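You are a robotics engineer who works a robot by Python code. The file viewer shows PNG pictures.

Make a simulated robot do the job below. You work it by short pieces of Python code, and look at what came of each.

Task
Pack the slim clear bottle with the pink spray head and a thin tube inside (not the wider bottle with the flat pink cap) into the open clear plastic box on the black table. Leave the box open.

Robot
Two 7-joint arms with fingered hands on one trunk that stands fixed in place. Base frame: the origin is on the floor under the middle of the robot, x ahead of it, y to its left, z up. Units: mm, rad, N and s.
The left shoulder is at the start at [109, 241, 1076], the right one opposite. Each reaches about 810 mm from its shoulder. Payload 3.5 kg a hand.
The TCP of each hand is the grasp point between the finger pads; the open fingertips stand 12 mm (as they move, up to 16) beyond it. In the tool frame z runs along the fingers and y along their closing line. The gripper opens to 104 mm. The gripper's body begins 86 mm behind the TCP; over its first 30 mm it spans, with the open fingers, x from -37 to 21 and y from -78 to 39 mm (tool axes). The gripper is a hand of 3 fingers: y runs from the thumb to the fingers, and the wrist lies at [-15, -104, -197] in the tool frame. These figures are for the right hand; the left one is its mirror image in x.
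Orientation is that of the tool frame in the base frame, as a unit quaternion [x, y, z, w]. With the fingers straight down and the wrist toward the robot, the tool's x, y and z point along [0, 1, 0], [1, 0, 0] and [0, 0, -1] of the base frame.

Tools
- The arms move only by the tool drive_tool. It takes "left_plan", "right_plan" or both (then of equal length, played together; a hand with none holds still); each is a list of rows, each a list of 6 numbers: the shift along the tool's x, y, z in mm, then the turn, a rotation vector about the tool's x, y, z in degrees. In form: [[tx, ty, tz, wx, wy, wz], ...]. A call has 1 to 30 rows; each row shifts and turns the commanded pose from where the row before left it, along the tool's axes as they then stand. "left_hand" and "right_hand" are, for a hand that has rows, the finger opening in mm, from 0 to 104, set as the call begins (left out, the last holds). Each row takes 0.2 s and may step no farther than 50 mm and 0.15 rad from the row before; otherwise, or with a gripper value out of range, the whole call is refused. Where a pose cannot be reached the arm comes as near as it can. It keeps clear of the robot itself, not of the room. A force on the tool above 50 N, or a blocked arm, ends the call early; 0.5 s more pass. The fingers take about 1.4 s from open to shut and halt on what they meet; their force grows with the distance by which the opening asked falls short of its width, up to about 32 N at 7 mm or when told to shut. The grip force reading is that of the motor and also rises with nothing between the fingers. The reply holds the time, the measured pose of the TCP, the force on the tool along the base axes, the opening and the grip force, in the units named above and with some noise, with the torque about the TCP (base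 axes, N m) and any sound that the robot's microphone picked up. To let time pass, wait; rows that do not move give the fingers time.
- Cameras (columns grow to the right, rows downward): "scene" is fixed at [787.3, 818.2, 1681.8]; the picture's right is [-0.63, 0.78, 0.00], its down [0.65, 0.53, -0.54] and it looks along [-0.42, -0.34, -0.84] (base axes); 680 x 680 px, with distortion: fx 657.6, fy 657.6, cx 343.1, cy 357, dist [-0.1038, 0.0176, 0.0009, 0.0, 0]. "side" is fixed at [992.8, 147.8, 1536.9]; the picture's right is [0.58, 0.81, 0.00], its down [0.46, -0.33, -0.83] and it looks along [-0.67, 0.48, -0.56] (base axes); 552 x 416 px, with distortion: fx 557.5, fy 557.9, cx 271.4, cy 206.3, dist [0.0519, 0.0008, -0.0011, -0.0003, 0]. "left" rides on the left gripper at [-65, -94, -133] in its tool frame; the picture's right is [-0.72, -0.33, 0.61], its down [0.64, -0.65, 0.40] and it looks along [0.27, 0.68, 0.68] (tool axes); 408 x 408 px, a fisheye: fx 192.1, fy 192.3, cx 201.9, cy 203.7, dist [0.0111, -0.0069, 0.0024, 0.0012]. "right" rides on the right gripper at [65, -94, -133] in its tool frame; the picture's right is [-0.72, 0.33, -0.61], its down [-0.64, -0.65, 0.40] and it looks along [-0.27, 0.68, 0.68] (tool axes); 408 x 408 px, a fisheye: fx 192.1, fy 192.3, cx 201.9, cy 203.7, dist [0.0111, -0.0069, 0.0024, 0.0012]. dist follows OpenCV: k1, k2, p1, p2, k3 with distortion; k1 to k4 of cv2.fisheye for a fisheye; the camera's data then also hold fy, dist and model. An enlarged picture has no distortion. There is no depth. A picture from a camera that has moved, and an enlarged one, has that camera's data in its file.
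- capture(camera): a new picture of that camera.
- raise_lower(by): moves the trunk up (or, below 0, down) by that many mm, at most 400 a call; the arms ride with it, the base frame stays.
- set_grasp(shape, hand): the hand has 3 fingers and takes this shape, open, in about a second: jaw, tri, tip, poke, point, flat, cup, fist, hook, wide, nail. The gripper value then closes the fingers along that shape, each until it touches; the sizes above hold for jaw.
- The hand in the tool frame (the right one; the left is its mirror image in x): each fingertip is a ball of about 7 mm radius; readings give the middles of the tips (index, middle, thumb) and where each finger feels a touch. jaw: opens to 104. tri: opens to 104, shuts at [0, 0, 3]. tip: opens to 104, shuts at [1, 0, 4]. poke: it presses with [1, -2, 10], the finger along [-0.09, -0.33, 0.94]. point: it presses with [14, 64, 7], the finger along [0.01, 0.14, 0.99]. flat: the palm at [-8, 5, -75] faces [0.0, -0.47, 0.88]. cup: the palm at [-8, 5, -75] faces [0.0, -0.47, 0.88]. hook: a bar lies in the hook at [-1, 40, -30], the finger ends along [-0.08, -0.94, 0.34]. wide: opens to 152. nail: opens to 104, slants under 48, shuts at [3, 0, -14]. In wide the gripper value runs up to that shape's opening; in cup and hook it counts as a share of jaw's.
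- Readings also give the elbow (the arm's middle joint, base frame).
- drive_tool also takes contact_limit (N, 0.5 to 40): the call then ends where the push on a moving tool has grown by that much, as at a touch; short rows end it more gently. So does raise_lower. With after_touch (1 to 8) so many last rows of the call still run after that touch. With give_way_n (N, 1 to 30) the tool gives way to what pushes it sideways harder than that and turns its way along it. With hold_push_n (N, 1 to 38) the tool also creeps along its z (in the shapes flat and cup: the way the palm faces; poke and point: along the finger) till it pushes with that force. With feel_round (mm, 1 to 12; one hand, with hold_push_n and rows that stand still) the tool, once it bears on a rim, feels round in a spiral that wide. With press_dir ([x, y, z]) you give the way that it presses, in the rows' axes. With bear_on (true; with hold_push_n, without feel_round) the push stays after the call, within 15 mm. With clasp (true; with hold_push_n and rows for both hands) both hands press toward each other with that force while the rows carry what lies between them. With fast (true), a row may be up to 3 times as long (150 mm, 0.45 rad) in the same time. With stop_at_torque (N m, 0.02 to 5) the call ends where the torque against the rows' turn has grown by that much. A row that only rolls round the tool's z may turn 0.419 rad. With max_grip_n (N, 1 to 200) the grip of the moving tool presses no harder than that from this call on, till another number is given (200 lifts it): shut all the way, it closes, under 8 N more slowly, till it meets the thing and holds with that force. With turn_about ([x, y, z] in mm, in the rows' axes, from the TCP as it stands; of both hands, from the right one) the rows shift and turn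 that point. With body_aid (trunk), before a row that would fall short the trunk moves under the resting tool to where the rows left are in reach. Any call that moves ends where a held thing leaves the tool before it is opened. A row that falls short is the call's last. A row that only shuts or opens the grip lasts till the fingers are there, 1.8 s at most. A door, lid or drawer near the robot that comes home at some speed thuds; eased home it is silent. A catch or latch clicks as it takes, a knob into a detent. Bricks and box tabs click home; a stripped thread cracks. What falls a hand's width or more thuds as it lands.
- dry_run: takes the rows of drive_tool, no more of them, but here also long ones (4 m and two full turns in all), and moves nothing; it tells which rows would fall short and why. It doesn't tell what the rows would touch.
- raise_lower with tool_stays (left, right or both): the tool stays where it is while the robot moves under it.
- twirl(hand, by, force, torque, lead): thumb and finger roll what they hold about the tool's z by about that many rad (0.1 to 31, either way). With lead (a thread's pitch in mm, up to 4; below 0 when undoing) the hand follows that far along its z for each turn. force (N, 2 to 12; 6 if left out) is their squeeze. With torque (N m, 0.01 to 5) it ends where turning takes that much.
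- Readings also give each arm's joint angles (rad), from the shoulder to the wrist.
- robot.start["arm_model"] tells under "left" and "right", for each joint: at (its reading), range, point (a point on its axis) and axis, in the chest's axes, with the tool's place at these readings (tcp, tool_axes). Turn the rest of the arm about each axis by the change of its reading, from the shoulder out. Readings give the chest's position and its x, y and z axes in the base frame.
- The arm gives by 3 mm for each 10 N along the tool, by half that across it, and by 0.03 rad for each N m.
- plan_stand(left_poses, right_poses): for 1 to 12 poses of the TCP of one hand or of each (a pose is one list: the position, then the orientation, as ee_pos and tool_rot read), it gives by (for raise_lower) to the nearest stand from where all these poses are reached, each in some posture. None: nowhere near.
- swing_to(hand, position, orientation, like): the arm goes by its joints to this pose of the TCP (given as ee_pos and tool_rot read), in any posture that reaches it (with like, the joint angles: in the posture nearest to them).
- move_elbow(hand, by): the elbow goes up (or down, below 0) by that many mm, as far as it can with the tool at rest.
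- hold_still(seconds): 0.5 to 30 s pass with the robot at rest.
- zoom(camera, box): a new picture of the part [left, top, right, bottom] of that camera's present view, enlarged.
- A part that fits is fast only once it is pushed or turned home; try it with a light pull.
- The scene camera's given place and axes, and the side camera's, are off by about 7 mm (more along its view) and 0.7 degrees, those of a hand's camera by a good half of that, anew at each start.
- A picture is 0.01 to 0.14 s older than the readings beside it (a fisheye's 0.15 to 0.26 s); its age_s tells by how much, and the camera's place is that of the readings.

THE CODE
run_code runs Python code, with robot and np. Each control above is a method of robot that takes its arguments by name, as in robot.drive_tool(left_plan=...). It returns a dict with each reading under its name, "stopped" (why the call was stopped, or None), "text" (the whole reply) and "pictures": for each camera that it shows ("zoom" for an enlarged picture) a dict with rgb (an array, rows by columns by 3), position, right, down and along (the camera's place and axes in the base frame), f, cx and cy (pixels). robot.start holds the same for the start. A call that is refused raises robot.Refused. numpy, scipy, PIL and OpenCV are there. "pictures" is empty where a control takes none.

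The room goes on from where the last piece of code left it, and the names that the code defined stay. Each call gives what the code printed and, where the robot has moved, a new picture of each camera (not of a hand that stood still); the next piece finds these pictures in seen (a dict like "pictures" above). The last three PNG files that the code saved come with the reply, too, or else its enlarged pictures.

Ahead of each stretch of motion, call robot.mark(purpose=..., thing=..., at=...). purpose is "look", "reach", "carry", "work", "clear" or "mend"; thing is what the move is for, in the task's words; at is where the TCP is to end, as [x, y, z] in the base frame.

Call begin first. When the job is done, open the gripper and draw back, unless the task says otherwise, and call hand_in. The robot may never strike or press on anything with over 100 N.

Request:
begin()

```text
The code runs in /workdir/runs/start0.
clock: 0.0
left_ee_pos: [325.8, 464.3, 1020.7]
left_tool_rot: [0.707, 0.707, 0.0, -0.001]
left_ft_force: [0.4, 0.1, 0.4]
left_wrist_torque: [0.01, -0.01, 0.0]
left_finger_gap: 103.9
left_finger_force: 0.0
left_shape: jaw
left_fingertips: [[-6.2, 58.0, 2.5], [10.1, 59.0, 4.6], [0.3, -58.4, 1.8]]
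left_joint angles: [-0.106, 1.145, 1.353, 2.262, 1.59, -1.95, 0.295]
left_elbow: [79.3, 526.8, 977.8]
right_ee_pos: [406.0, 46.5, 1061.0]
right_tool_rot: [0.707, 0.707, 0.0, -0.001]
right_ft_force: [0.2, 1.0, -0.1]
right_wrist_torque: [0.01, 0.01, 0.0]
right_finger_gap: 103.6
right_finger_force: 0.0
right_shape: jaw
right_fingertips: [[5.6, 57.3, 2.8], [-10.4, 59.9, 3.5], [-0.1, -59.7, 2.1]]
right_joint angles: [2.157, 0.033, -1.201, 1.918, -1.763, 2.004, -1.358]
right_elbow: [392.5, -224.0, 1182.7]
trunk travel left (down, up): [-175.0, 579.0]
chest position: [89.3, -0.4, 1080.2]
chest axes: [[0.9685, 0.0, -0.2489], [0.0, 1.0, 0.0], [0.2489, 0.0, 0.9685]]
at 0 s; pictures: scene, right, left, side
```

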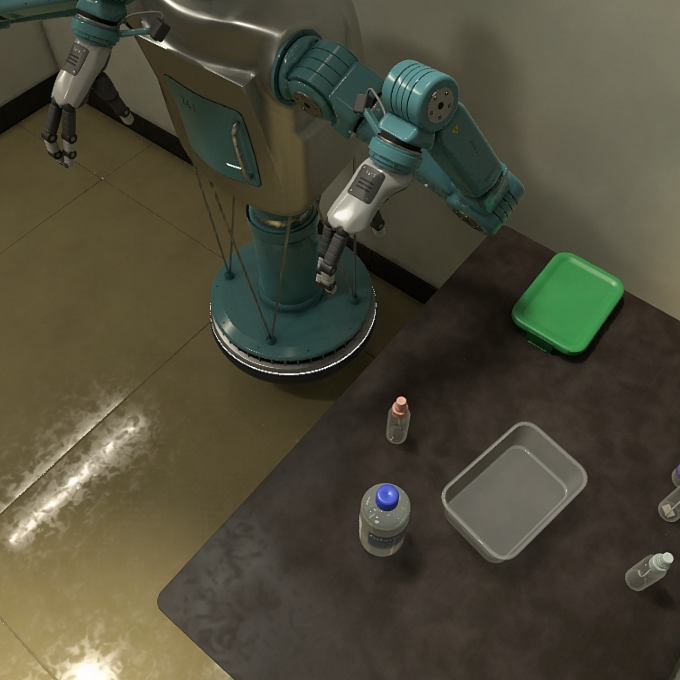

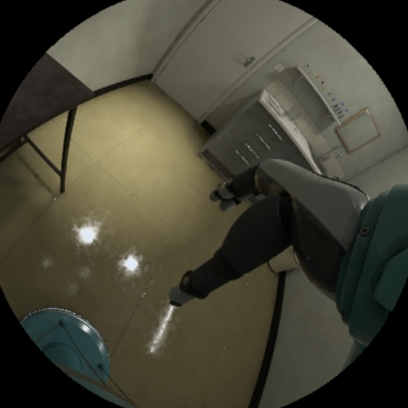

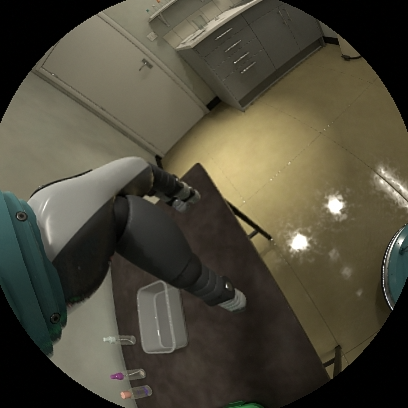

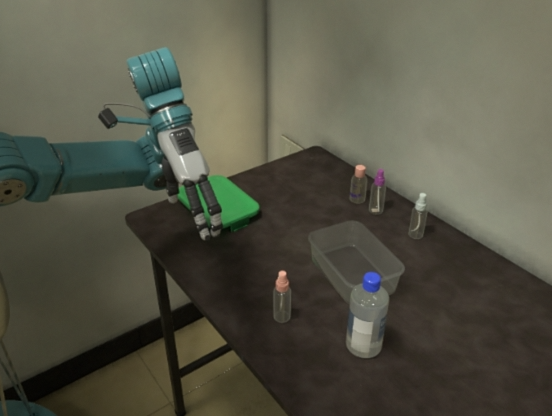

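```python
from PIL import Image
def save(p,name):
    Image.fromarray(p['rgb']).save(name)
Z={}
Z['s1']=robot.zoom(camera='side',box=[240,255,330,335])['pictures']['zoom']
Z['s2']=robot.zoom(camera='side',box=[335,150,445,250])['pictures']['zoom']
Z['c1']=robot.zoom(camera='scene',box=[345,365,455,475])['pictures']['zoom']
for k,p in Z.items():
    save(p,k+'.png'); print(k,{a:(b.shape if a=='rgb' else b) for a,b in p.items()})
print({a:b for a,b in robot.start.items() if a not in('pictures','text')})
for k,p in robot.start['pictures'].items(): print(k,{a:(b.shape if a=='rgb' else b) for a,b in p.items()})
```

```text
s1 {'position': array([ 992.8,  147.8, 1536.9]), 'right': array([0.5833, 0.8123, 0.    ]), 'down': array([ 0.455 , -0.3267, -0.8284]), 'along': array([-0.6729,  0.4832, -0.5601]), 'f': 2918.2, 'cx': 204.7, 'cy': -254.6, 'age_s': 0.03, 'rgb': (417, 552, 3)}
s2 {'position': array([ 992.8,  147.8, 1536.9]), 'right': array([0.5833, 0.8123, 0.    ]), 'down': array([ 0.455 , -0.3267, -0.8284]), 'along': array([-0.6729,  0.4832, -0.5601]), 'f': 2329.8, 'cx': -217.9, 'cy': 234.7, 'age_s': 0.03, 'rgb': (417, 552, 3)}
c1 {'position': array([ 787.3,  818.2, 1681.8]), 'right': array([-0.6288,  0.7776,  0.    ]), 'down': array([ 0.6547,  0.5294, -0.5395]), 'along': array([-0.4195, -0.3392, -0.842 ]), 'f': 4039.7, 'cx': -11.8, 'cy': -49.0, 'age_s': 0.038, 'rgb': (680, 680, 3)}
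{'stopped': None, 'clock': 0.0, 'left_ee_pos': [325.8, 464.3, 1020.7], 'left_tool_rot': [0.707, 0.707, 0.0, -0.001], 'left_ft_force': [0.4, 0.1, 0.4], 'left_wrist_torque': [0.01, -0.01, 0.0], 'left_finger_gap': 103.9, 'left_finger_force': 0.0, 'left_shape': 'jaw', 'left_fingertips': [[-6.2, 58.0, 2.5], [10.1, 59.0, 4.6], [0.3, -58.4, 1.8]], 'left_joint angles': [-0.106, 1.145, 1.353, 2.262, 1.59, -1.95, 0.295], 'left_elbow': [79.3, 526.8, 977.8], 'right_ee_pos': [406.0, 46.5, 1061.0], 'right_tool_rot': [0.707, 0.707, 0.0, -0.001], 'right_ft_force': [0.2, 1.0, -0.1], 'right_wrist_torque': [0.01, 0.01, 0.0], 'right_finger_gap': 103.6, 'right_finger_force': 0.0, 'right_shape': 'jaw', 'right_fingertips': [[5.6, 57.3, 2.8], [-10.4, 59.9, 3.5], [-0.1, -59.7, 2.1]], 'right_joint angles': [2.157, 0.033, -1.201, 1.918, -1.763, 2.004, -1.358], 'right_elbow': [392.5, -224.0, 1182.7], 'trunk travel left (down, up)': [-175.0, 579.0], 'chest position': [89.3, -0.4, 1080.2], 'chest axes': [[0.9685, 0.0, -0.2489], [0.0, 1.0, 0.0], [0.2489, 0.0, 0.9685]], 'arm_model': {'left': {'at': [-0.10577, 1.14494, 1.3528, 2.26264, 1.59017, -1.94901, 0.29514], 'range': [[-1.15192, 2.96706], [-0.40143, 2.56563], [-2.56563, 2.56563], [0.03491, 2.51327], [-2.86234, 2.86234], [-2.00713, 2.00713], [-3.00197, 3.00197]], 'point': [[20.0, 173.5, 0.0], [20.0, 240.5, 0.0], [16.1, 322.9, -37.2], [15.7, 526.8, -99.2], [44.1, 530.2, -10.0], [94.4, 479.0, 165.1], [137.4, 479.0, 130.8]], 'axis': [[0.0, -1.0, 0.0], [0.9944, 0.0, -0.1056], [0.0436, -0.9107, 0.4109], [0.9501, -0.0894, -0.299], [-0.2658, 0.2703, -0.9254], [-0.182, -0.9567, -0.2272], [-0.7816, 0.0005, 0.6237]], 'slides': [False, False, False, False, False, False, False], 'tcp': [244.7, 463.8, 0.1], 'tool_axes': [[0.0006, 1.0, -0.0001], [0.9685, -0.0006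, 0.2489], [0.2489, -0.0002, -0.9685]]}, 'right': {'at': [2.15793, 0.03368, -1.19991, 1.91864, -1.76208, 2.00346, -1.35752], 'range': [[-1.15192, 2.96706], [-0.40143, 2.56563], [-2.56563, 2.56563], [0.03491, 2.51327], [-2.86234, 2.86234], [-2.00713, 2.00713], [-3.00197, 3.00197]], 'point': [[20.0, -173.5, 0.0], [20.0, -240.5, 0.0], [95.3, -243.6, 50.1], [266.0, -223.9, 176.1], [246.8, -136.7, 204.1], [162.1, 31.3, 225.2], [205.1, 31.3, 190.9]], 'axis': [[0.0, -1.0, 0.0], [0.5539, 0.0, -0.8326], [0.8321, -0.0337, 0.5536], [-0.5264, -0.3622, 0.7692], [-0.4477, 0.8872, 0.1113], [-0.6095, -0.2117, -0.764], [0.7817, 0.0001, -0.6236]], 'slides': [False, False, False, False, False, False, False], 'tcp': [312.3, 46.4, 60.2], 'tool_axes': [[-0.0002, 1.0, 0.0], [0.9685, 0.0002, 0.249], [0.249, 0.0001, -0.9685]]}}}
scene {'position': array([ 787.3,  818.2, 1681.8]), 'right': array([-0.6288,  0.7776,  0.    ]), 'down': array([ 0.6547,  0.5294, -0.5395]), 'along': array([-0.4195, -0.3392, -0.842 ]), 'f': 657.6, 'cx': 343.1, 'cy': 357.0, 'fy': 657.6, 'dist': array([-0.1038,  0.0176,  0.0009,  0.    ,  0.    ]), 'model': 'radial', 'age_s': 0.038, 'rgb': (680, 680, 3)}
right {'position': array([ 312.5,  112. , 1195. ]), 'right': array([ 0.3261, -0.7184,  0.6144]), 'down': array([-0.6523, -0.6414, -0.4039]), 'along': array([ 0.6843, -0.269 , -0.6778]), 'f': 192.1, 'cx': 201.9, 'cy': 203.7, 'fy': 192.3, 'dist': array([ 0.0111, -0.0069,  0.0024,  0.0012]), 'model': 'fisheye', 'age_s': 0.197, 'rgb': (408, 408, 3)}
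left {'position': array([ 231.9,  398.9, 1153.4]), 'right': array([-0.3268, -0.7197, -0.6126]), 'down': array([-0.6537,  0.6402, -0.4035]), 'along': array([ 0.6825,  0.2686, -0.6797]), 'f': 192.1, 'cx': 201.9, 'cy': 203.7, 'fy': 192.3, 'dist': array([ 0.0111, -0.0069,  0.0024,  0.0012]), 'model': 'fisheye', 'age_s': 0.194, 'rgb': (408, 408, 3)}
side {'position': array([ 992.8,  147.8, 1536.9]), 'right': array([0.5833, 0.8123, 0.    ]), 'down': array([ 0.455 , -0.3267, -0.8284]), 'along': array([-0.6729,  0.4832, -0.5601]), 'f': 557.5, 'cx': 271.4, 'cy': 206.3, 'fy': 557.9, 'dist': array([ 0.0519,  0.0008, -0.0011, -0.0003,  0.    ]), 'model': 'radial', 'age_s': 0.03, 'rgb': (416, 552, 3)}
at 0 s; pictures: s1.png, s2.png, c1.png
```

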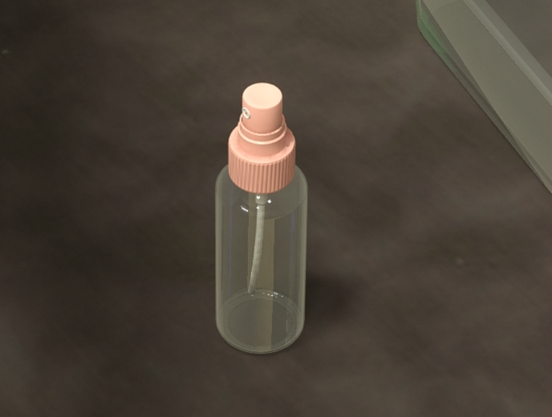

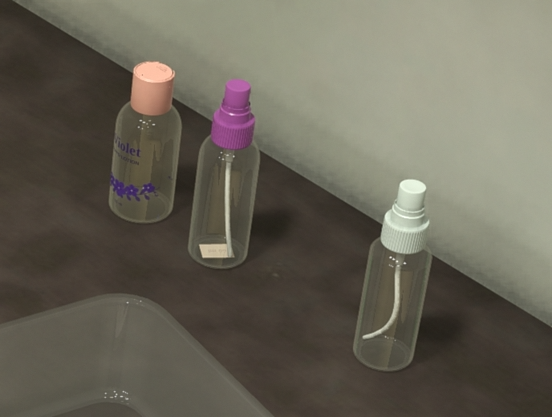

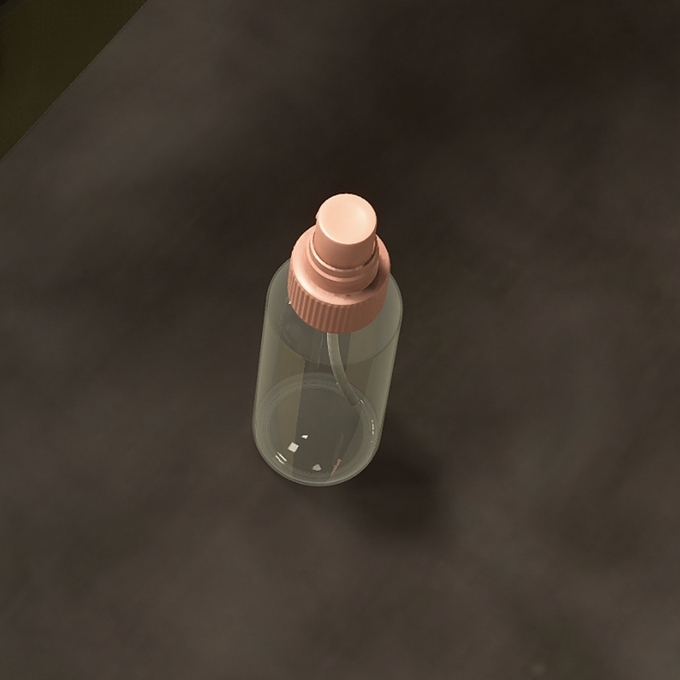

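```python
Z['s3']=robot.zoom(camera='side',box=[295,205,425,315])['pictures']['zoom']
Z['c3']=robot.zoom(camera='scene',box=[430,410,600,580])['pictures']['zoom']
Z['c4']=robot.zoom(camera='scene',box=[330,460,440,570])['pictures']['zoom']
for k in ['s3','c3','c4']:
    p=Z[k];save(p,k+'.png'); print(k,{a:(b.shape if a=='rgb' else b) for a,b in p.items()})
import cv2
def ray(p,u,v):
    if 'dist' in p and p.get('model')=='radial':
        K=np.array([[p['f'],0,p['cx']],[0,p['fy'],p['cy']],[0,0,1]])
        x,y=cv2.undistortPoints(np.array([[[u,v]]],float),K,np.array(p['dist'])).ravel()
    elif p.get('model')=='fisheye':
        K=np.array([[p['f'],0,p['cx']],[0,p['fy'],p['cy']],[0,0,1]])
        x,y=cv2.fisheye.undistortPoints(np.array([[[u,v]]],float),K,np.array(p['dist'])).ravel()
    else:
        x=(u-p['cx'])/p['f'];y=(v-p['cy'])/p['f']
    d=x*np.array(p['right'])+y*np.array(p['down'])+np.array(p['along'])
    return np.array(p['position'],float),d/np.linalg.norm(d)
def tri(*rays):
    A=np.zeros((3,3));b=np.zeros(3)
    for o,d in rays:
        M=np.eye(3)-np.outer(d,d);A+=M;b+=M@o
    X=np.linalg.solve(A,b)
    return X.round(1),[round(float(np.linalg.norm(np.cross(X-o,d))),1) for o,d in rays]
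def onz(r,z):
    o,d=r;return (o+d*(z-o[2])/d[2]).round(1)
def proj(p,X):
    X=np.array(X,float)-p['position'];c=np.array([X@p['right'],X@p['down'],X@p['along']])
    if p.get('model')=='radial':
        K=np.array([[p['f'],0,p['cx']],[0,p['fy'],p['cy']],[0,0,1]])
        return cv2.projectPoints(c.reshape(1,3),np.zeros(3),np.zeros(3),K,np.array(p['dist']))[0].ravel()
    if p.get('model')=='fisheye':
        K=np.array([[p['f'],0,p['cx']],[0,p['fy'],p['cy']],[0,0,1]])
        return cv2.fisheye.projectPoints(c.reshape(1,1,3),np.zeros(3),np.zeros(3),K,np.array(p['dist']))[0].ravel()
    return np.array([p['cx']+p['f']*c[0]/c[2],p['cy']+p['f']*c[1]/c[2]])
print('top',tri(ray(Z['s1'],262,96),ray(Z['c1'],347,219)))
print('base',tri(ray(Z['s1'],260,322),ray(Z['c1'],316,431)))
```

```text
s3 {'position': array([ 992.8,  147.8, 1536.9]), 'right': array([0.5833, 0.8123, 0.    ]), 'down': array([ 0.455 , -0.3267, -0.8284]), 'along': array([-0.6729,  0.4832, -0.5601]), 'f': 2119.6, 'cx': -59.9, 'cy': 4.9, 'age_s': 0.03, 'rgb': (417, 552, 3)}
c3 {'position': array([ 787.3,  818.2, 1681.8]), 'right': array([-0.6288,  0.7776,  0.    ]), 'down': array([ 0.6547,  0.5294, -0.5395]), 'along': array([-0.4195, -0.3392, -0.842 ]), 'f': 2525.9, 'cx': -334.6, 'cy': -202.1, 'age_s': 0.038, 'rgb': (680, 680, 3)}
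c4 {'position': array([ 787.3,  818.2, 1681.8]), 'right': array([-0.6288,  0.7776,  0.    ]), 'down': array([ 0.6547,  0.5294, -0.5395]), 'along': array([-0.4195, -0.3392, -0.842 ]), 'f': 3977.9, 'cx': 83.1, 'cy': -624.8, 'age_s': 0.038, 'rgb': (680, 680, 3)}
top (array([392.9, 603.7, 883. ]), [1.3, 1.3])
base (array([393.1, 604.4, 775.8]), [1.5, 1.5])
at 0 s; pictures: s3.png, c3.png, c4.png
```

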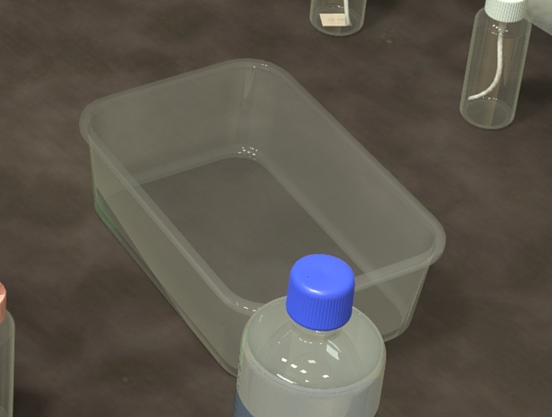

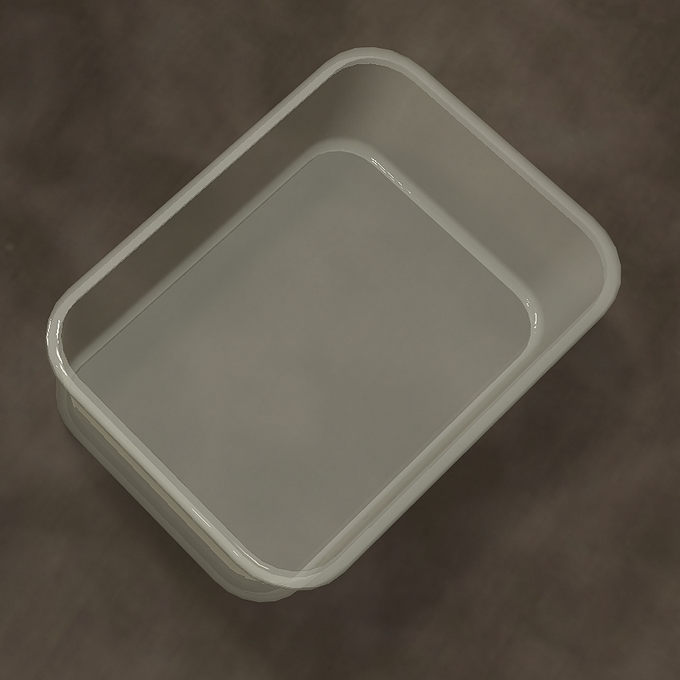

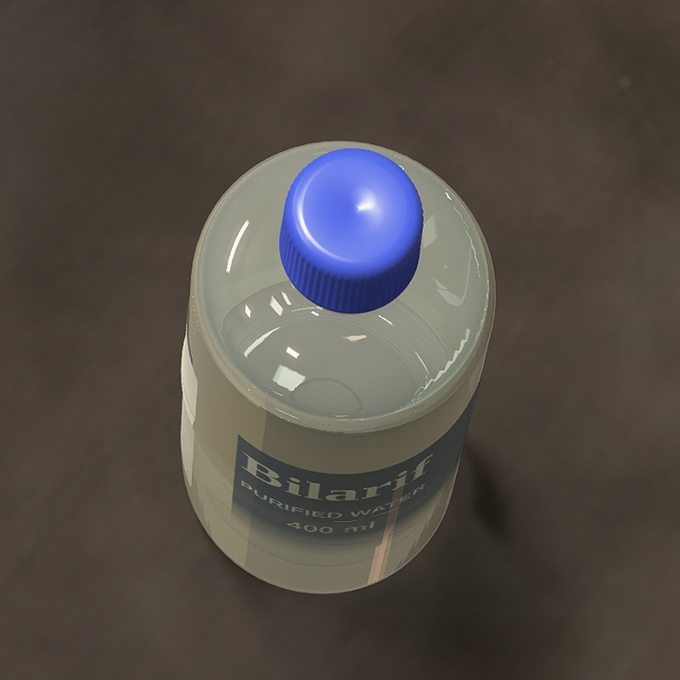

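```python
print('water cap',tri(ray(Z['s3'],322,274),ray(Z['c4'],353,206)))
c3=Z['c3'];s3=Z['s3']
rimc=[(368,47),(400,55),(500,141),(600,230),(620,275),(608,308),(480,440),(340,572),(300,588),(255,578),(150,478),(62,388),(47,345),(58,302),(200,176),(335,58)]
rims=[(80,122),(92,103),(160,82),(240,59),(280,68),(360,145),(436,218),(446,240),(432,262),(380,283),(235,313),(160,224),(88,143)]
for z in (835,840,845,850):
    print(z)
    print(' c',[tuple(onz(ray(c3,*q),z)[:2]) for q in rimc])
    print(' s',[tuple(onz(ray(s3,*q),z)[:2]) for q in rims])
import matplotlib; matplotlib.use('Agg')
import matplotlib.pyplot as plt
fig,ax=plt.subplots(2,2,figsize=(12,10))
for a,z in zip(ax.ravel(),(830,838,846,854)):
    A=np.array([onz(ray(c3,*q),z) for q in rimc]);B=np.array([onz(ray(s3,*q),z) for q in rims])
    a.plot(A[:,0],A[:,1],'b.-');a.plot(B[:,0],B[:,1],'r.-');a.set_title(str(z));a.axis('equal');a.grid()
plt.savefig('rim.png',dpi=80)
```

```text
water cap (array([531.9, 680.2, 934.6]), [0.7, 0.7])
835
 c [(np.float64(286.1), np.float64(751.3)), (np.float64(281.5), np.float64(762.3)), (np.float64(289.2), np.float64(808.6)), (np.float64(297.7), np.float64(853.6)), (np.float64(308.7), np.float64(867.2)), (np.float64(322.5), np.float64(869.8)), (np.float64(393.1), np.float64(858.1)), (np.float64(462.1), np.float64(844.0)), (np.float64(475.1), np.float64(836.4)), (np.float64(481.6), np.float64(823.1)), (np.float64(475.2), np.float64(777.5)), (np.float64(467.8), np.float64(736.5)), (np.float64(458.2), np.float64(723.7)), (np.float64(442.6), np.float64(717.7)), (np.float64(370.1), np.float64(730.7)), (np.float64(297.9), np.float64(744.1))]
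 s [(np.float64(287.0), np.float64(748.8)), (np.float64(277.3), np.float64(765.1)), (np.float64(284.2), np.float64(808.5)), (np.float64(293.9), np.float64(860.0)), (np.float64(313.6), np.float64(872.5)), (np.float64(390.9), np.float64(858.5)), (np.float64(457.5), np.float64(846.4)), (np.float64(472.6), np.float64(837.7)), (np.float64(480.3), np.float64(819.4)), (np.float64(476.3), np.float64(786.9)), (np.float64(450.7), np.float64(713.8)), (np.float64(378.3), np.float64(727.9)), (np.float64(304.1), np.float64(740.6))]
840
 c [(np.float64(289.1), np.float64(751.7)), (np.float64(284.5), np.float64(762.7)), (np.float64(292.2), np.float64(808.7)), (np.float64(300.6), np.float64(853.4)), (np.float64(311.5), np.float64(867.0)), (np.float64(325.3), np.float64(869.4)), (np.float64(395.4), np.float64(857.9)), (np.float64(464.1), np.float64(843.9)), (np.float64(476.9), np.float64(836.3)), (np.float64(483.4), np.float64(823.0)), (np.float64(477.1), np.float64(777.7)), (np.float64(469.7), np.float64(737.0)), (np.float64(460.1), np.float64(724.2)), (np.float64(444.6), np.float64(718.3)), (np.float64(372.6), np.float64(731.2)), (np.float64(300.8), np.float64(744.5))]
 s [(np.float64(292.0), np.float64(744.5)), (np.float64(282.4), np.float64(760.7)), (np.float64(289.3), np.float64(803.8)), (np.float64(298.9), np.float64(855.0)), (np.float64(318.5), np.float64(867.3)), (np.float64(395.2), np.float64(853.4)), (np.float64(461.3), np.float64(841.5)), (np.float64(476.3), np.float64(832.8)), (np.float64(483.9), np.float64(814.6)), (np.float64(480.0), np.float64(782.3)), (np.float64(454.5), np.float64(709.7)), (np.float64(382.6), np.float64(723.8)), (np.float64(309.0), np.float64(736.3))]
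845
 c [(np.float64(292.0), np.float64(752.1)), (np.float64(287.5), np.float64(763.0)), (np.float64(295.1), np.float64(808.7)), (np.float64(303.5), np.float64(853.2)), (np.float64(314.4), np.float64(866.7)), (np.float64(328.0), np.float64(869.1)), (np.float64(397.7), np.float64(857.6)), (np.float64(466.0), np.float64(843.7)), (np.float64(478.8), np.float64(836.2)), (np.float64(485.2), np.float64(823.0)), (np.float64(478.9), np.float64(778.0)), (np.float64(471.5), np.float64(737.4)), (np.float64(462.0), np.float64(724.8)), (np.float64(446.7), np.float64(718.9)), (np.float64(375.1), np.float64(731.7)), (np.float64(303.6), np.float64(745.0))]
 s [(np.float64(297.0), np.float64(740.2)), (np.float64(287.5), np.float64(756.3)), (np.float64(294.3), np.float64(799.1)), (np.float64(303.9), np.float64(849.9)), (np.float64(323.3), np.float64(862.2)), (np.float64(399.5), np.float64(848.3)), (np.float64(465.1), np.float64(836.5)), (np.float64(480.0), np.float64(827.9)), (np.float64(487.6), np.float64(809.9)), (np.float64(483.6), np.float64(777.8)), (np.float64(458.4), np.float64(705.7)), (np.float64(387.0), np.float64(719.7)), (np.float64(313.9), np.float64(732.1))]
850
 c [(np.float64(295.0), np.float64(752.5)), (np.float64(290.5), np.float64(763.3)), (np.float64(298.1), np.float64(808.8)), (np.float64(306.4), np.float64(853.0)), (np.float64(317.2), np.float64(866.4)), (np.float64(330.8), np.float64(868.8)), (np.float64(400.0), np.float64(857.4)), (np.float64(467.9), np.float64(843.6)), (np.float64(480.6), np.float64(836.1)), (np.float64(487.0), np.float64(823.0)), (np.float64(480.7), np.float64(778.2)), (np.float64(473.4), np.float64(737.9)), (np.float64(464.0), np.float64(725.3)), (np.float64(448.7), np.float64(719.5)), (np.float64(377.5), np.float64(732.2)), (np.float64(306.5), np.float64(745.4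))]
 s [(np.float64(302.0), np.float64(735.9)), (np.float64(292.6), np.float64(751.9)), (np.float64(299.4), np.float64(794.4)), (np.float64(308.8), np.float64(844.8)), (np.float64(328.2), np.float64(857.0)), (np.float64(403.7), np.float64(843.3)), (np.float64(468.9), np.float64(831.5)), (np.float64(483.7), np.float64(823.0)), (np.float64(491.2), np.float64(805.1)), (np.float64(487.3), np.float64(773.2)), (np.float64(462.3), np.float64(701.7)), (np.float64(391.4), np.float64(715.5)), (np.float64(318.8), np.float64(727.9))]
Traceback (most recent call last):
  File "code3", line 10, in <module>
    import matplotlib; matplotlib.use('Agg')
    ^^^^^^^^^^^^^^^^^
ModuleNotFoundError: No module named 'matplotlib'
at 0 s; pictures: none, as the robot has not moved
```

```python
from scipy.spatial.transform import Rotation as Rot, Slerp
P0=robot.start['pictures']
sc,sd,lf=P0['scene'],P0['side'],P0['left']
np.set_printoptions(suppress=True,precision=1)
print('table corner',tri(ray(sc,503,226),ray(sd,126,217)))
for q in [(503,226),(400,335),(300,440),(158,598),(230,676)]: print('edge',q,onz(ray(sc,*q),773))
for q in [(565,253),(624,290),(578,354),(513,315)]: print('lid',q,onz(ray(sc,*q),790))
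for q in [(345,152),(530,325),(80,372),(380,168),(500,385),(320,550)]: print('floor',q,onz(ray(c3,*q),775))
for q in [(358,53),(65,320),(604,270),(295,575),(200,190),(490,148),(470,430),(160,472)]: print('inner rim',q,onz(ray(c3,*q),835))
print('bottle in left cam',proj(lf,[393,604,883]),proj(lf,[393,604,775]))
for nm,(a,b) in dict(s=(215,307),).items():
    print('dia',(b-a)/Z['s1']['f']*((np.array([393,604,815])-Z['s1']['position'])@Z['s1']['along']))
print('dia2',137/Z['c1']['f']*((np.array([393,604,815])-Z['c1']['position'])@Z['c1']['along']))
for z in range(770,890,10): print(z,proj(Z['s1'],[393,604,z]),proj(Z['c1'],[393,604,z]))
def Rpose(yaw,pitch):
    # z of tool: heading yaw, pitch below the horizontal; y horizontal, to the left of heading
    a,b=np.radians(yaw),np.radians(pitch)
    z=np.array([np.cos(a)*np.cos(b),np.sin(a)*np.cos(b),-np.sin(b)]);y=np.array([-np.sin(a),np.cos(a),0]);x=np.cross(y,z)
    return Rot.from_matrix(np.c_[x,y,z])
def rows_from(p,R,poses):
    rows=[];p=np.array(p,float)
    for q,S in poses:
        t=R.inv().apply(np.array(q)-p);w=(R.inv()*S).as_rotvec(degrees=True)
        rows.append([float(v) for v in np.r_[t,w]]);p=np.array(q,float);R=S
    return rows
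p0=np.array(robot.start['left_ee_pos']);R0=Rot.from_quat(robot.start['left_tool_rot'])
B=np.array([393,604,822.])
for yaw in (10,25,40):
  for pit in (10,20):
    Rg=Rpose(yaw,pit);zg=Rg.apply([0,0,1]);Rp=Rpose(-15,90+pit)
    poses=[(B-70*zg,Rg),(B,Rg),(B+[0,0,100],Rg),([375,795,900],Rp),([375,795,792],Rp)]
    r=robot.dry_run(left_plan=rows_from(p0,R0,poses))
    print(yaw,pit,r['text'])
```

```text
table corner (array([-90.6, 501.3, 771. ]), [0.8, 0.8])
edge (503, 226) [-87.6 502.5 773. ]
edge (400, 335) [240.3 498.8 773. ]
edge (300, 440) [492.3 495.4 773. ]
edge (158, 598) [793.  500.7 773. ]
edge (230, 676) [801.8 644.  773. ]
lid (565, 253) [-86.5 631.7 790. ]
lid (624, 290) [-77.4 755.4 790. ]
lid (578, 354) [ 96.5 754.2 790. ]
lid (513, 315) [ 96.4 629.4 790. ]
floor (345, 152) [296.3 763.1 775. ]
floor (530, 325) [314.1 853.8 775. ]
floor (80, 372) [435.8 732.4 775. ]
floor (380, 168) [293.6 777.2 775. ]
floor (500, 385) [342.  856.4 775. ]
floor (320, 550) [436.8 836.2 775. ]
inner rim (358, 53) [290.6 749.7 835. ]
inner rim (65, 320) [446.6 723.4 835. ]
inner rim (604, 270) [310.6 861.9 835. ]
inner rim (295, 575) [472.4 832.9 835. ]
inner rim (200, 190) [374.8 733.6 835. ]
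inner rim (490, 148) [294.  807.1 835. ]
inner rim (470, 430) [392.1 853.7 835. ]
inner rim (160, 472) [471.3 779.  835. ]
bottle in left cam [183.7 274.7] [215.5 280.7]
dia 32.420918854088136
dia2 32.8251650691883
770 [262.1 336.3] [315.  434.5]
780 [262.4 316.4] [317.8 416.7]
790 [262.7 296.3] [320.6 398.6]
800 [263. 276.] [323.4 380.2]
810 [263.3 255.4] [326.4 361.5]
820 [263.6 234.6] [329.3 342.5]
830 [263.9 213.6] [332.3 323.1]
840 [264.3 192.4] [335.4 303.4]
850 [264.6 170.9] [338.5 283.4]
860 [264.9 149.1] [341.7 262.9]
870 [265.3 127.2] [344.9 242.1]
880 [265.6 105. ] [348.2 221. ]
10 10 every row is in reach
left fingertips at the last pose, as now bent (base frame): [[397.0, 849.0, 787.0], [380.0, 854.0, 789.0], [361.0, 737.0, 789.0]]
10 20 every row is in reach
left fingertips at the last pose, as now bent (base frame): [[396.0, 849.0, 786.0], [380.0, 854.0, 791.0], [360.0, 737.0, 789.0]]
25 10 left hand would fall short: row 1 (row 1: the arm would meet the robot's body; short by 50.0 mm and 0.524 rad; another posture of the arm reaches the last pose; with body_aid the robot looks for a place from which the rows are in reach)
left fingertips at the last pose, as now bent (base frame): [[397.0, 849.0, 787.0], [380.0, 854.0, 789.0], [361.0, 737.0, 789.0]]
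25 20 left hand would fall short: row 1 (row 1: joint 4 at its end (1 is at the shoulder); short by 119.0 mm and 1.292 rad; another posture of the arm reaches the last pose; with body_aid the robot looks for a place from which the rows are in reach)
left fingertips at the last pose, as now bent (base frame): [[396.0, 849.0, 786.0], [380.0, 854.0, 791.0], [360.0, 737.0, 789.0]]
40 10 left hand would fall short: row 1, 2, 3, 4 (row 1: joint 4 at its end (1 is at the shoulder); short by 152.0 mm and 1.798 rad; another posture of the arm reaches the last pose; with body_aid the robot looks for a place from which the rows are in reach)
left fingertips at the last pose, as now bent (base frame): [[397.0, 849.0, 787.0], [380.0, 854.0, 789.0], [361.0, 737.0, 789.0]]
40 20 left hand would fall short: row 1, 2, 3, 4 (row 1: joint 4 at its end (1 is at the shoulder); short by 145.0 mm and 1.78 rad; another posture of the arm reaches the last pose; with body_aid the robot looks for a place from which the rows are in reach)
left fingertips at the last pose, as now bent (base frame): [[396.0, 849.0, 786.0], [380.0, 854.0, 791.0], [360.0, 737.0, 789.0]]
at 0 s; pictures: scene, side
```

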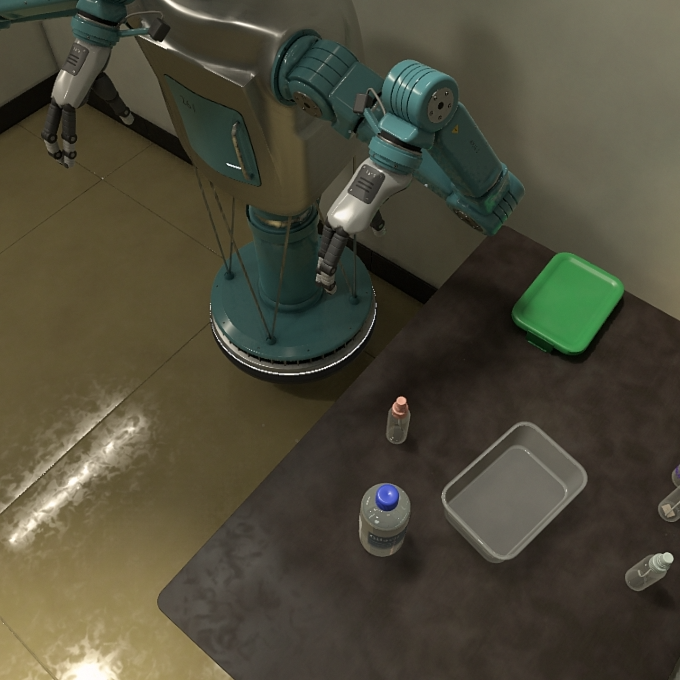

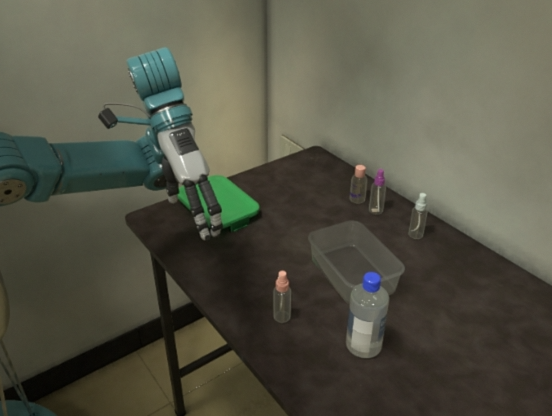

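```python
M=robot.start['arm_model']['left']
CP=np.array(robot.start['chest position']);CA=np.array(robot.start['chest axes']).T
q0=np.array(M['at']);PT=np.array(M['point']);AX=np.array(M['axis']);AX/=np.linalg.norm(AX,axis=1)[:,None];RG=np.array(M['range'])
def fk(q,CP=CP,CA=CA):
    R=np.eye(3);t=np.zeros(3);pts=[];axs=[]
    for i in range(7):
        pts.append(R@PT[i]+t);axs.append(R@AX[i])
        Q=Rot.from_rotvec(AX[i]*(q[i]-q0[i])).as_matrix()
        t=t+R@(PT[i]-Q@PT[i]);R=R@Q
    tcp=R@np.array(M['tcp'])+t;T=R@np.array(M['tool_axes']).T
    return CP+CA@tcp,Rot.from_matrix(CA@T),np.array([CP+CA@p for p in pts]),np.array([CA@a for a in axs])
def ik(q,p,R,n=30):
    q=q.copy()
    for _ in range(n):
        tp,tR,pts,axs=fk(q)
        e=np.r_[(p-tp)/300,(R*tR.inv()).as_rotvec()]
        if np.linalg.norm(e)<1e-4:break
        J=np.array([np.r_[np.cross(a,tp-o)/300,a] for a,o in zip(axs,pts)]).T
        q=np.clip(q+J.T@np.linalg.solve(J@J.T+1e-3*np.eye(6),e),RG[:,0],RG[:,1])
    return q,np.linalg.norm(e)
def interp(p,R,q,S,n):
    sl=Slerp([0,1],Rot.concatenate([R,S]))
    return [(np.array(p)+(np.array(q)-np.array(p))*k/n,sl(k/n)) for k in range(1,n+1)]
np.set_printoptions(suppress=True,precision=2,linewidth=160)
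print(fk(q0)[2])
for yaw,pit in ((10,20),(0,20),(-10,20),(0,30)):
    Rg=Rpose(yaw,pit);zg=Rg.apply([0,0,1]);Rp=Rpose(-15,90+pit)
    poses=[(B-70*zg,Rg),(B,Rg),(B+[0,0,100],Rg),(np.array([375,795,900.]),Rp),(np.array([375,795,792.]),Rp)]
    q=q0.copy();p,R=p0,R0
    print(yaw,pit,robot.dry_run(left_plan=rows_from(p0,R0,poses))['text'].split('\n')[0])
    for P,S in poses:
        for a,b in interp(p,R,P,S,15): q,e=ik(q,a,b)
        p,R=P,S;pts=fk(q)[2]
        print('  q',q,'e%.3f'%e,'elb',pts[3].round(),'wr',pts[5].round(),'cam',(P+S.apply([-65,-94,-133])).round())
```

```text
[[ 108.67  173.1  1075.22]
 [ 108.67  240.1  1075.22]
 [  95.63  322.5  1040.16]
 [  79.81  526.4   980.22]
 [ 129.52  529.8  1059.54]
 [ 221.82  478.6  1216.6 ]
 [ 254.93  478.6  1172.68]]
10 20 every row is in reach
  q [ 0.38 -0.21  1.46  2.33  0.62 -1.07  0.67] e0.000 elb [151. 205. 777.] wr [159. 457. 899.] cam [243. 482. 953.]
  q [ 0.51 -0.21  1.35  2.16  0.46 -0.93  0.62] e0.000 elb [192. 205. 786.] wr [224. 468. 875.] cam [308. 494. 929.]
  q [ 0.65 -0.06  1.29  2.36  0.27 -1.29  0.77] e0.000 elb [233. 251. 799.] wr [224. 468. 975.] cam [ 308.  494. 1029.]
  q [ 0.88  1.04  0.34  1.08 -0.05 -1.65  0.3 ] e0.000 elb [215. 505. 974.] wr [ 399.  680. 1090.] cam [ 454.  677. 1003.]
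  q [ 0.68  0.92  0.43  1.01 -0.07 -1.44  0.42] e0.000 elb [204. 487. 928.] wr [399. 680. 982.] cam [454. 677. 895.]
0 20 every row is in reach
  q [ 0.31 -0.06  1.5   2.2   0.84 -1.18  0.59] e0.000 elb [127. 250. 773.] wr [137. 499. 899.] cam [224. 510. 953.]
  q [ 0.43 -0.09  1.37  2.09  0.68 -1.06  0.54] e0.000 elb [167. 240. 778.] wr [203. 499. 875.] cam [290. 510. 929.]
  q [ 0.52  0.08  1.32  2.29  0.53 -1.37  0.78] e0.000 elb [194. 291. 789.] wr [203. 499. 975.] cam [ 290.  510. 1029.]
  q [ 0.8   1.17  0.17  1.08  0.2  -1.64  0.45] e0.000 elb [191. 520. 994.] wr [ 399.  680. 1090.] cam [ 454.  677. 1003.]
  q [ 0.6   1.05  0.24  1.01  0.17 -1.44  0.57] e0.000 elb [184. 505. 949.] wr [399. 680. 982.] cam [454. 677. 895.]
-10 20 every row is in reach
  q [ 0.24  0.08  1.52  2.04  1.03 -1.27  0.51] e0.000 elb [107. 294. 777.] wr [122. 546. 899.] cam [211. 541. 953.]
  q [ 0.35  0.03  1.37  1.99  0.88 -1.16  0.47] e0.000 elb [144. 276. 776.] wr [187. 534. 875.] cam [275. 529. 929.]
  q [ 0.4   0.2   1.34  2.18  0.77 -1.4   0.76] e0.000 elb [159. 327. 789.] wr [187. 534. 975.] cam [ 275.  529. 1029.]
  q [ 0.77  1.3  -0.04  1.08  0.44 -1.59  0.59] e0.000 elb [ 174.  531. 1019.] wr [ 399.  680. 1090.] cam [ 454.  677. 1003.]
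  q [ 0.56  1.19 -0.    1.01  0.41 -1.39  0.72] e0.000 elb [170. 520. 977.] wr [399. 680. 982.] cam [454. 677. 895.]
0 30 every row is in reach
  q [ 0.22  0.04  1.38  2.28  0.65 -1.29  0.77] e0.000 elb [104. 281. 775.] wr [154. 499. 943.] cam [250. 510. 980.]
  q [ 0.32 -0.01  1.23  2.15  0.48 -1.14  0.73] e0.000 elb [140. 265. 775.] wr [215. 499. 908.] cam [310. 510. 945.]
  q [ 0.42  0.21  1.2   2.31  0.41 -1.49  0.91] e0.000 elb [168. 328. 791.] wr [ 215.  499. 1008.] cam [ 310.  510. 1045.]
  q [ 0.98  1.17 -0.11  0.98  0.14 -1.66  0.43] e0.000 elb [ 209.  517. 1005.] wr [ 431.  672. 1078.] cam [469. 672. 983.]
  q [ 0.78  1.08 -0.08  0.89  0.15 -1.46  0.59] e0.000 elb [206. 505. 965.] wr [431. 672. 970.] cam [469. 672. 875.]
at 0 s; pictures: scene, side
```

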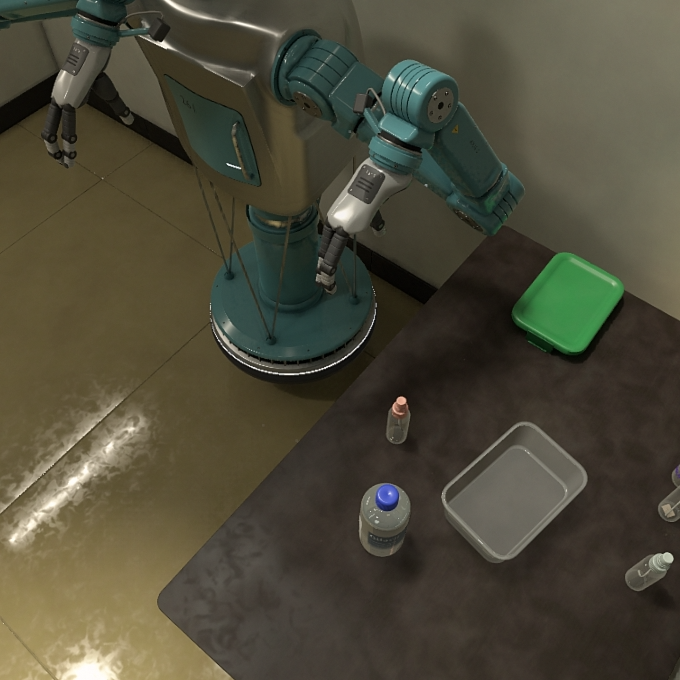

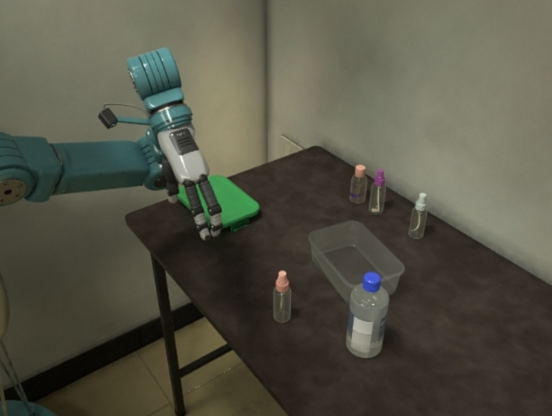

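```python
PIT=18
Rg=Rpose(0,PIT);zg=Rg.apply([0,0,1])
B=np.array([393,604,824.])
pre=B-65*zg
def ease(n):
    # trapezoid-like speed profile
    t=(np.arange(n)+.5)/n; v=np.minimum(1,np.minimum(t,1-t)/0.22); v=np.sin(v*np.pi/2)
    return np.cumsum(v)/v.sum()
def bez(ctrl,s):
    c=[np.array(x,float) for x in ctrl]
    while len(c)>1: c=[a*(1-s)+b*s for a,b in zip(c[:-1],c[1:])]
    return c[0]
sl=Slerp([0,1],Rot.concatenate([R0,Rg]))
n=20
path1=[(bez([p0,[318,585,940],pre],s),sl(s)) for s in ease(n)]
rows1=rows_from(p0,R0,path1)
print(np.linalg.norm(np.array(rows1)[:,:3],axis=1).max(),np.linalg.norm(np.array(rows1)[:,3:],axis=1).max())
q=q0.copy()
for P,S in path1:
    q,e=ik(q,P,S);pts=fk(q)[2]
    tips=P+S.apply([[-6,50,3],[11,50,3],[0,-50,3]])
    d=[np.hypot(np.hypot(*(t[:2]-B[:2])),max(0,t[2]-883)) for t in tips]
    print(P.round(),'elb',pts[3].round(),'wr',pts[5].round(),'tip-axis',np.round(d),q)
print(robot.dry_run(left_plan=rows1+rows_from(pre,Rg,[(B,Rg)]))['text'])
```

```text
15.759585243263396 6.553187356259806
[ 326.  467. 1019.] elb [ 79. 525. 977.] wr [ 219.  482. 1215.] tip-axis [196. 184. 224.] [-0.1   1.13  1.36  2.26  1.58 -1.95  0.29]
[ 325.  474. 1014.] elb [ 74. 520. 965.] wr [ 212.  491. 1207.] tip-axis [187. 175. 218.] [-0.1   1.09  1.37  2.26  1.55 -1.94  0.29]
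[ 325.  485. 1007.] elb [ 68. 512. 947.] wr [ 202.  502. 1193.] tip-axis [174. 162. 208.] [-0.1   1.02  1.39  2.25  1.51 -1.92  0.28]
[324. 497. 997.] elb [ 62. 500. 927.] wr [ 190.  515. 1175.] tip-axis [158. 146. 196.] [-0.09  0.94  1.41  2.25  1.47 -1.89  0.28]
[323. 509. 987.] elb [ 56. 487. 908.] wr [ 178.  526. 1156.] tip-axis [142. 131. 185.] [-0.08  0.86  1.42  2.24  1.42 -1.86  0.28]
[323. 521. 977.] elb [ 52. 473. 889.] wr [ 167.  535. 1137.] tip-axis [127. 116. 174.] [-0.07  0.78  1.43  2.23  1.38 -1.82  0.29]
[323. 531. 967.] elb [ 49. 457. 872.] wr [ 157.  542. 1117.] tip-axis [113. 102. 163.] [-0.05  0.71  1.44  2.23  1.34 -1.77  0.29]
[323. 542. 957.] elb [ 49. 441. 857.] wr [ 148.  547. 1096.] tip-axis [ 99.  90. 153.] [-0.03  0.63  1.45  2.22  1.29 -1.73  0.31]
[323. 551. 947.] elb [ 49. 424. 842.] wr [ 140.  550. 1075.] tip-axis [ 87.  79. 144.] [-0.01  0.56  1.46  2.22  1.25 -1.68  0.32]
[323. 560. 936.] elb [ 52. 406. 828.] wr [ 133.  551. 1054.] tip-axis [ 76.  70. 135.] [ 0.01  0.49  1.46  2.21  1.22 -1.63  0.34]
[324. 568. 926.] elb [ 57. 388. 816.] wr [ 128.  550. 1033.] tip-axis [ 67.  63. 126.] [ 0.04  0.42  1.47  2.21  1.17 -1.58  0.36]
[324. 575. 915.] elb [ 63. 369. 805.] wr [ 125.  547. 1012.] tip-axis [ 60.  59. 118.] [ 0.07  0.35  1.47  2.2   1.13 -1.53  0.38]
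[325. 581. 904.] elb [ 70. 350. 796.] wr [123. 543. 992.] tip-axis [ 56.  59. 111.] [ 0.11  0.28  1.48  2.2   1.09 -1.48  0.4 ]
[326. 587. 893.] elb [ 80. 331. 788.] wr [122. 537. 972.] tip-axis [ 56.  61. 104.] [ 0.14  0.21  1.48  2.2   1.05 -1.42  0.43]
[327. 592. 882.] elb [ 91. 311. 781.] wr [123. 531. 952.] tip-axis [58. 66. 98.] [ 0.18  0.14  1.49  2.2   1.01 -1.37  0.46]
[328. 596. 871.] elb [103. 292. 777.] wr [126. 522. 933.] tip-axis [64. 71. 92.] [ 0.22  0.08  1.49  2.19  0.97 -1.31  0.48]
[329. 600. 861.] elb [116. 273. 774.] wr [130. 514. 916.] tip-axis [69. 75. 86.] [ 0.27  0.01  1.5   2.19  0.93 -1.26  0.51]
[330. 602. 852.] elb [127. 258. 773.] wr [134. 506. 902.] tip-axis [73. 78. 81.] [ 0.31 -0.03  1.51  2.18  0.9  -1.21  0.53]
[331. 604. 846.] elb [134. 249. 773.] wr [138. 501. 894.] tip-axis [75. 80. 78.] [ 0.33 -0.07  1.52  2.18  0.87 -1.18  0.55]
[331. 604. 844.] elb [137. 245. 774.] wr [139. 499. 891.] tip-axis [76. 80. 77.] [ 0.34 -0.08  1.52  2.18  0.87 -1.17  0.55]
every row is in reach
left fingertips at the last pose, as now bent (base frame): [[399.0, 661.0, 828.0], [395.0, 662.0, 812.0], [396.0, 544.0, 823.0]]
at 0 s; pictures: scene, side
```

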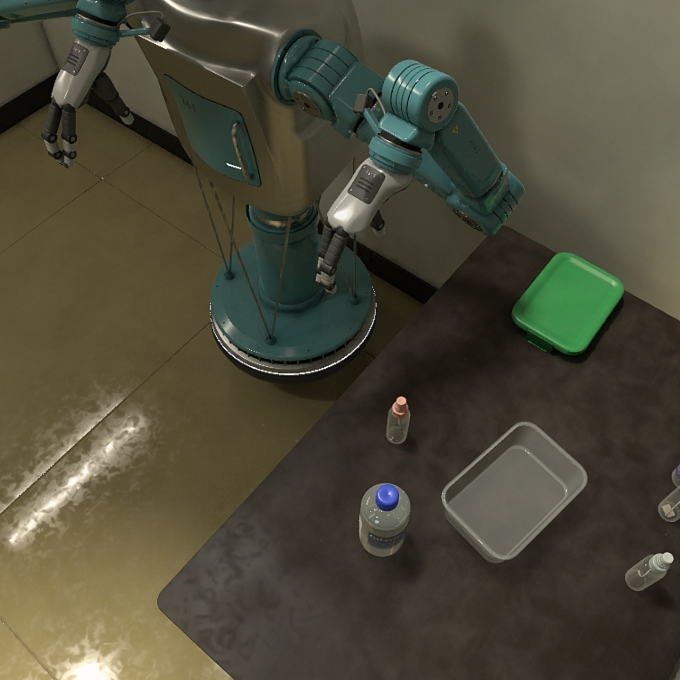

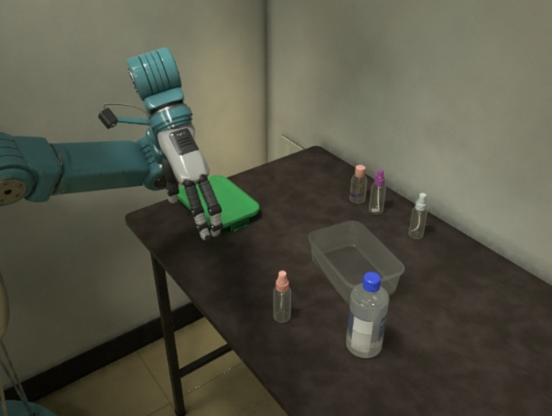

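```python
robot.mark(purpose='reach',thing='slim clear bottle with the pink spray head',at=[float(v) for v in B])
r=robot.drive_tool(left_plan=rows1,left_hand=80)
print(r['text'])
cmd=(pre.copy(),Rg)
```

```text
clock: 4.5
left_ee_pos: [332.5, 603.8, 844.0]
left_tool_rot: [0.0, 0.808, 0.0, 0.589]
left_ft_force: [0.0, -0.3, 0.6]
left_wrist_torque: [0.0, -0.01, -0.01]
left_finger_gap: 80.4
left_finger_force: 0.1
left_shape: jaw
left_fingertips: [[-6.3, 48.2, 3.8], [11.0, 47.3, 4.3], [-0.8, -47.6, 3.2]]
left_joint angles: [0.11, -0.052, 1.36, 2.182, 0.888, -0.974, 0.733]
left_elbow: [72.2, 255.6, 776.0]
right_ee_pos: [406.0, 46.4, 1061.1]
right_tool_rot: [0.707, 0.707, 0.0, -0.001]
right_ft_force: [-0.2, 0.8, -0.5]
right_wrist_torque: [0.02, 0.0, 0.0]
right_finger_gap: 103.6
right_finger_force: 0.0
right_shape: jaw
right_fingertips: [[5.6, 57.3, 2.8], [-10.4, 59.9, 3.5], [-0.1, -59.7, 2.1]]
right_joint angles: [2.161, 0.033, -1.197, 1.918, -1.761, 2.005, -1.358]
right_elbow: [392.5, -224.0, 1182.7]
left joints allow a turn about the tool's z of: [3.491, -2.269]
trunk travel left (down, up): [-175.0, 579.0]
chest position: [91.3, -0.8, 1080.2]
chest axes: [[0.9683, 0.0, -0.2497], [0.0, 1.0, 0.0001], [0.2497, -0.0001, 0.9683]]
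at 4 s; pictures: scene, left, side
```

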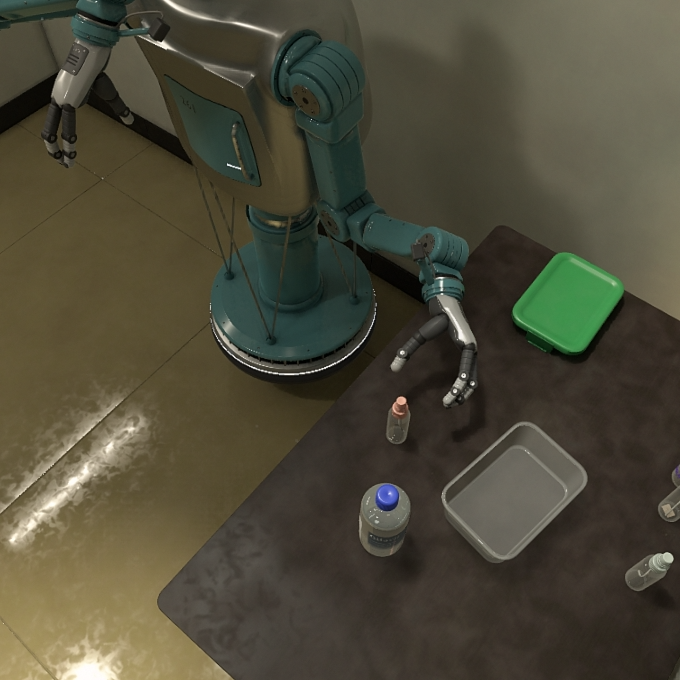

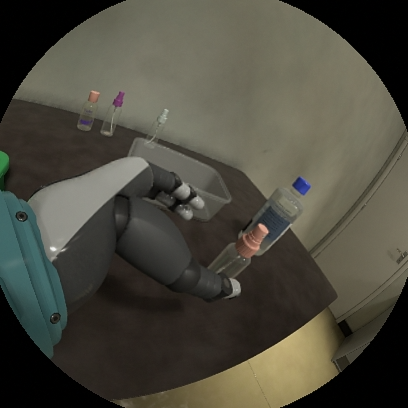

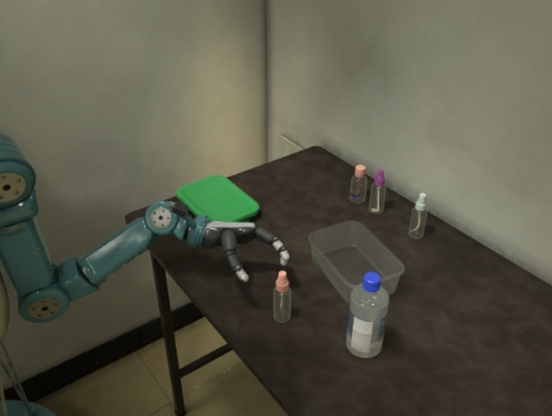

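```python
from PIL import ImageDraw
def pose(r): return np.array(r['left_ee_pos']),Rot.from_quat(r['left_tool_rot'])
pm,Rm=pose(r)
tips=pm+Rm.apply(r['left_fingertips']);print(tips)
def draw(p,pts,name,rad=7,scale=1):
    im=Image.fromarray(p['rgb'])
    if scale!=1: im=im.resize((im.width*scale,im.height*scale),Image.LANCZOS)
    d=ImageDraw.Draw(im)
    for X in pts:
        u,v=(proj(p,X)+.5)*scale-.5;rr=scale*rad*p['f']/((np.array(X)-p['position'])@p['along'])
        d.ellipse([u-rr,v-rr,u+rr,v+rr],outline=(0,255,0));d.point([u,v],fill=(255,0,0))
    im.save(name)
Z['s5']=robot.zoom(camera='side',box=[215,235,315,310])['pictures']['zoom']
Z['c5']=robot.zoom(camera='scene',box=[375,335,490,450])['pictures']['zoom']
Z['l5']=robot.zoom(camera='left',box=[165,170,305,310])['pictures']['zoom']
for k in('s5','c5','l5'):
    draw(Z[k],list(tips)+[[393,603.7,883],[393,604.4,775]],k+'.png')
    print(k,[proj(Z[k],t) for t in tips],proj(Z[k],[393,603.7,883]))
```

```text
[[338.05 652.   848.83]
 [333.23 651.1  832.21]
 [335.79 556.2  843.78]]
s5 [array([390.7 , 152.65]), array([379.73, 182.99]), array([156.78, 268.54])] [374.76 216.28]
c5 [array([436.91, 404.7 ]), array([435.65, 421.42]), array([126.76, 200.44])] [156.05 381.41]
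l5 [array([86.92, 85.8 ]), array([ 61.52, 111.76]), array([168.18, 295.99])] [272.83 125.91]
at 4 s; pictures: s5.png, c5.png, l5.png
```

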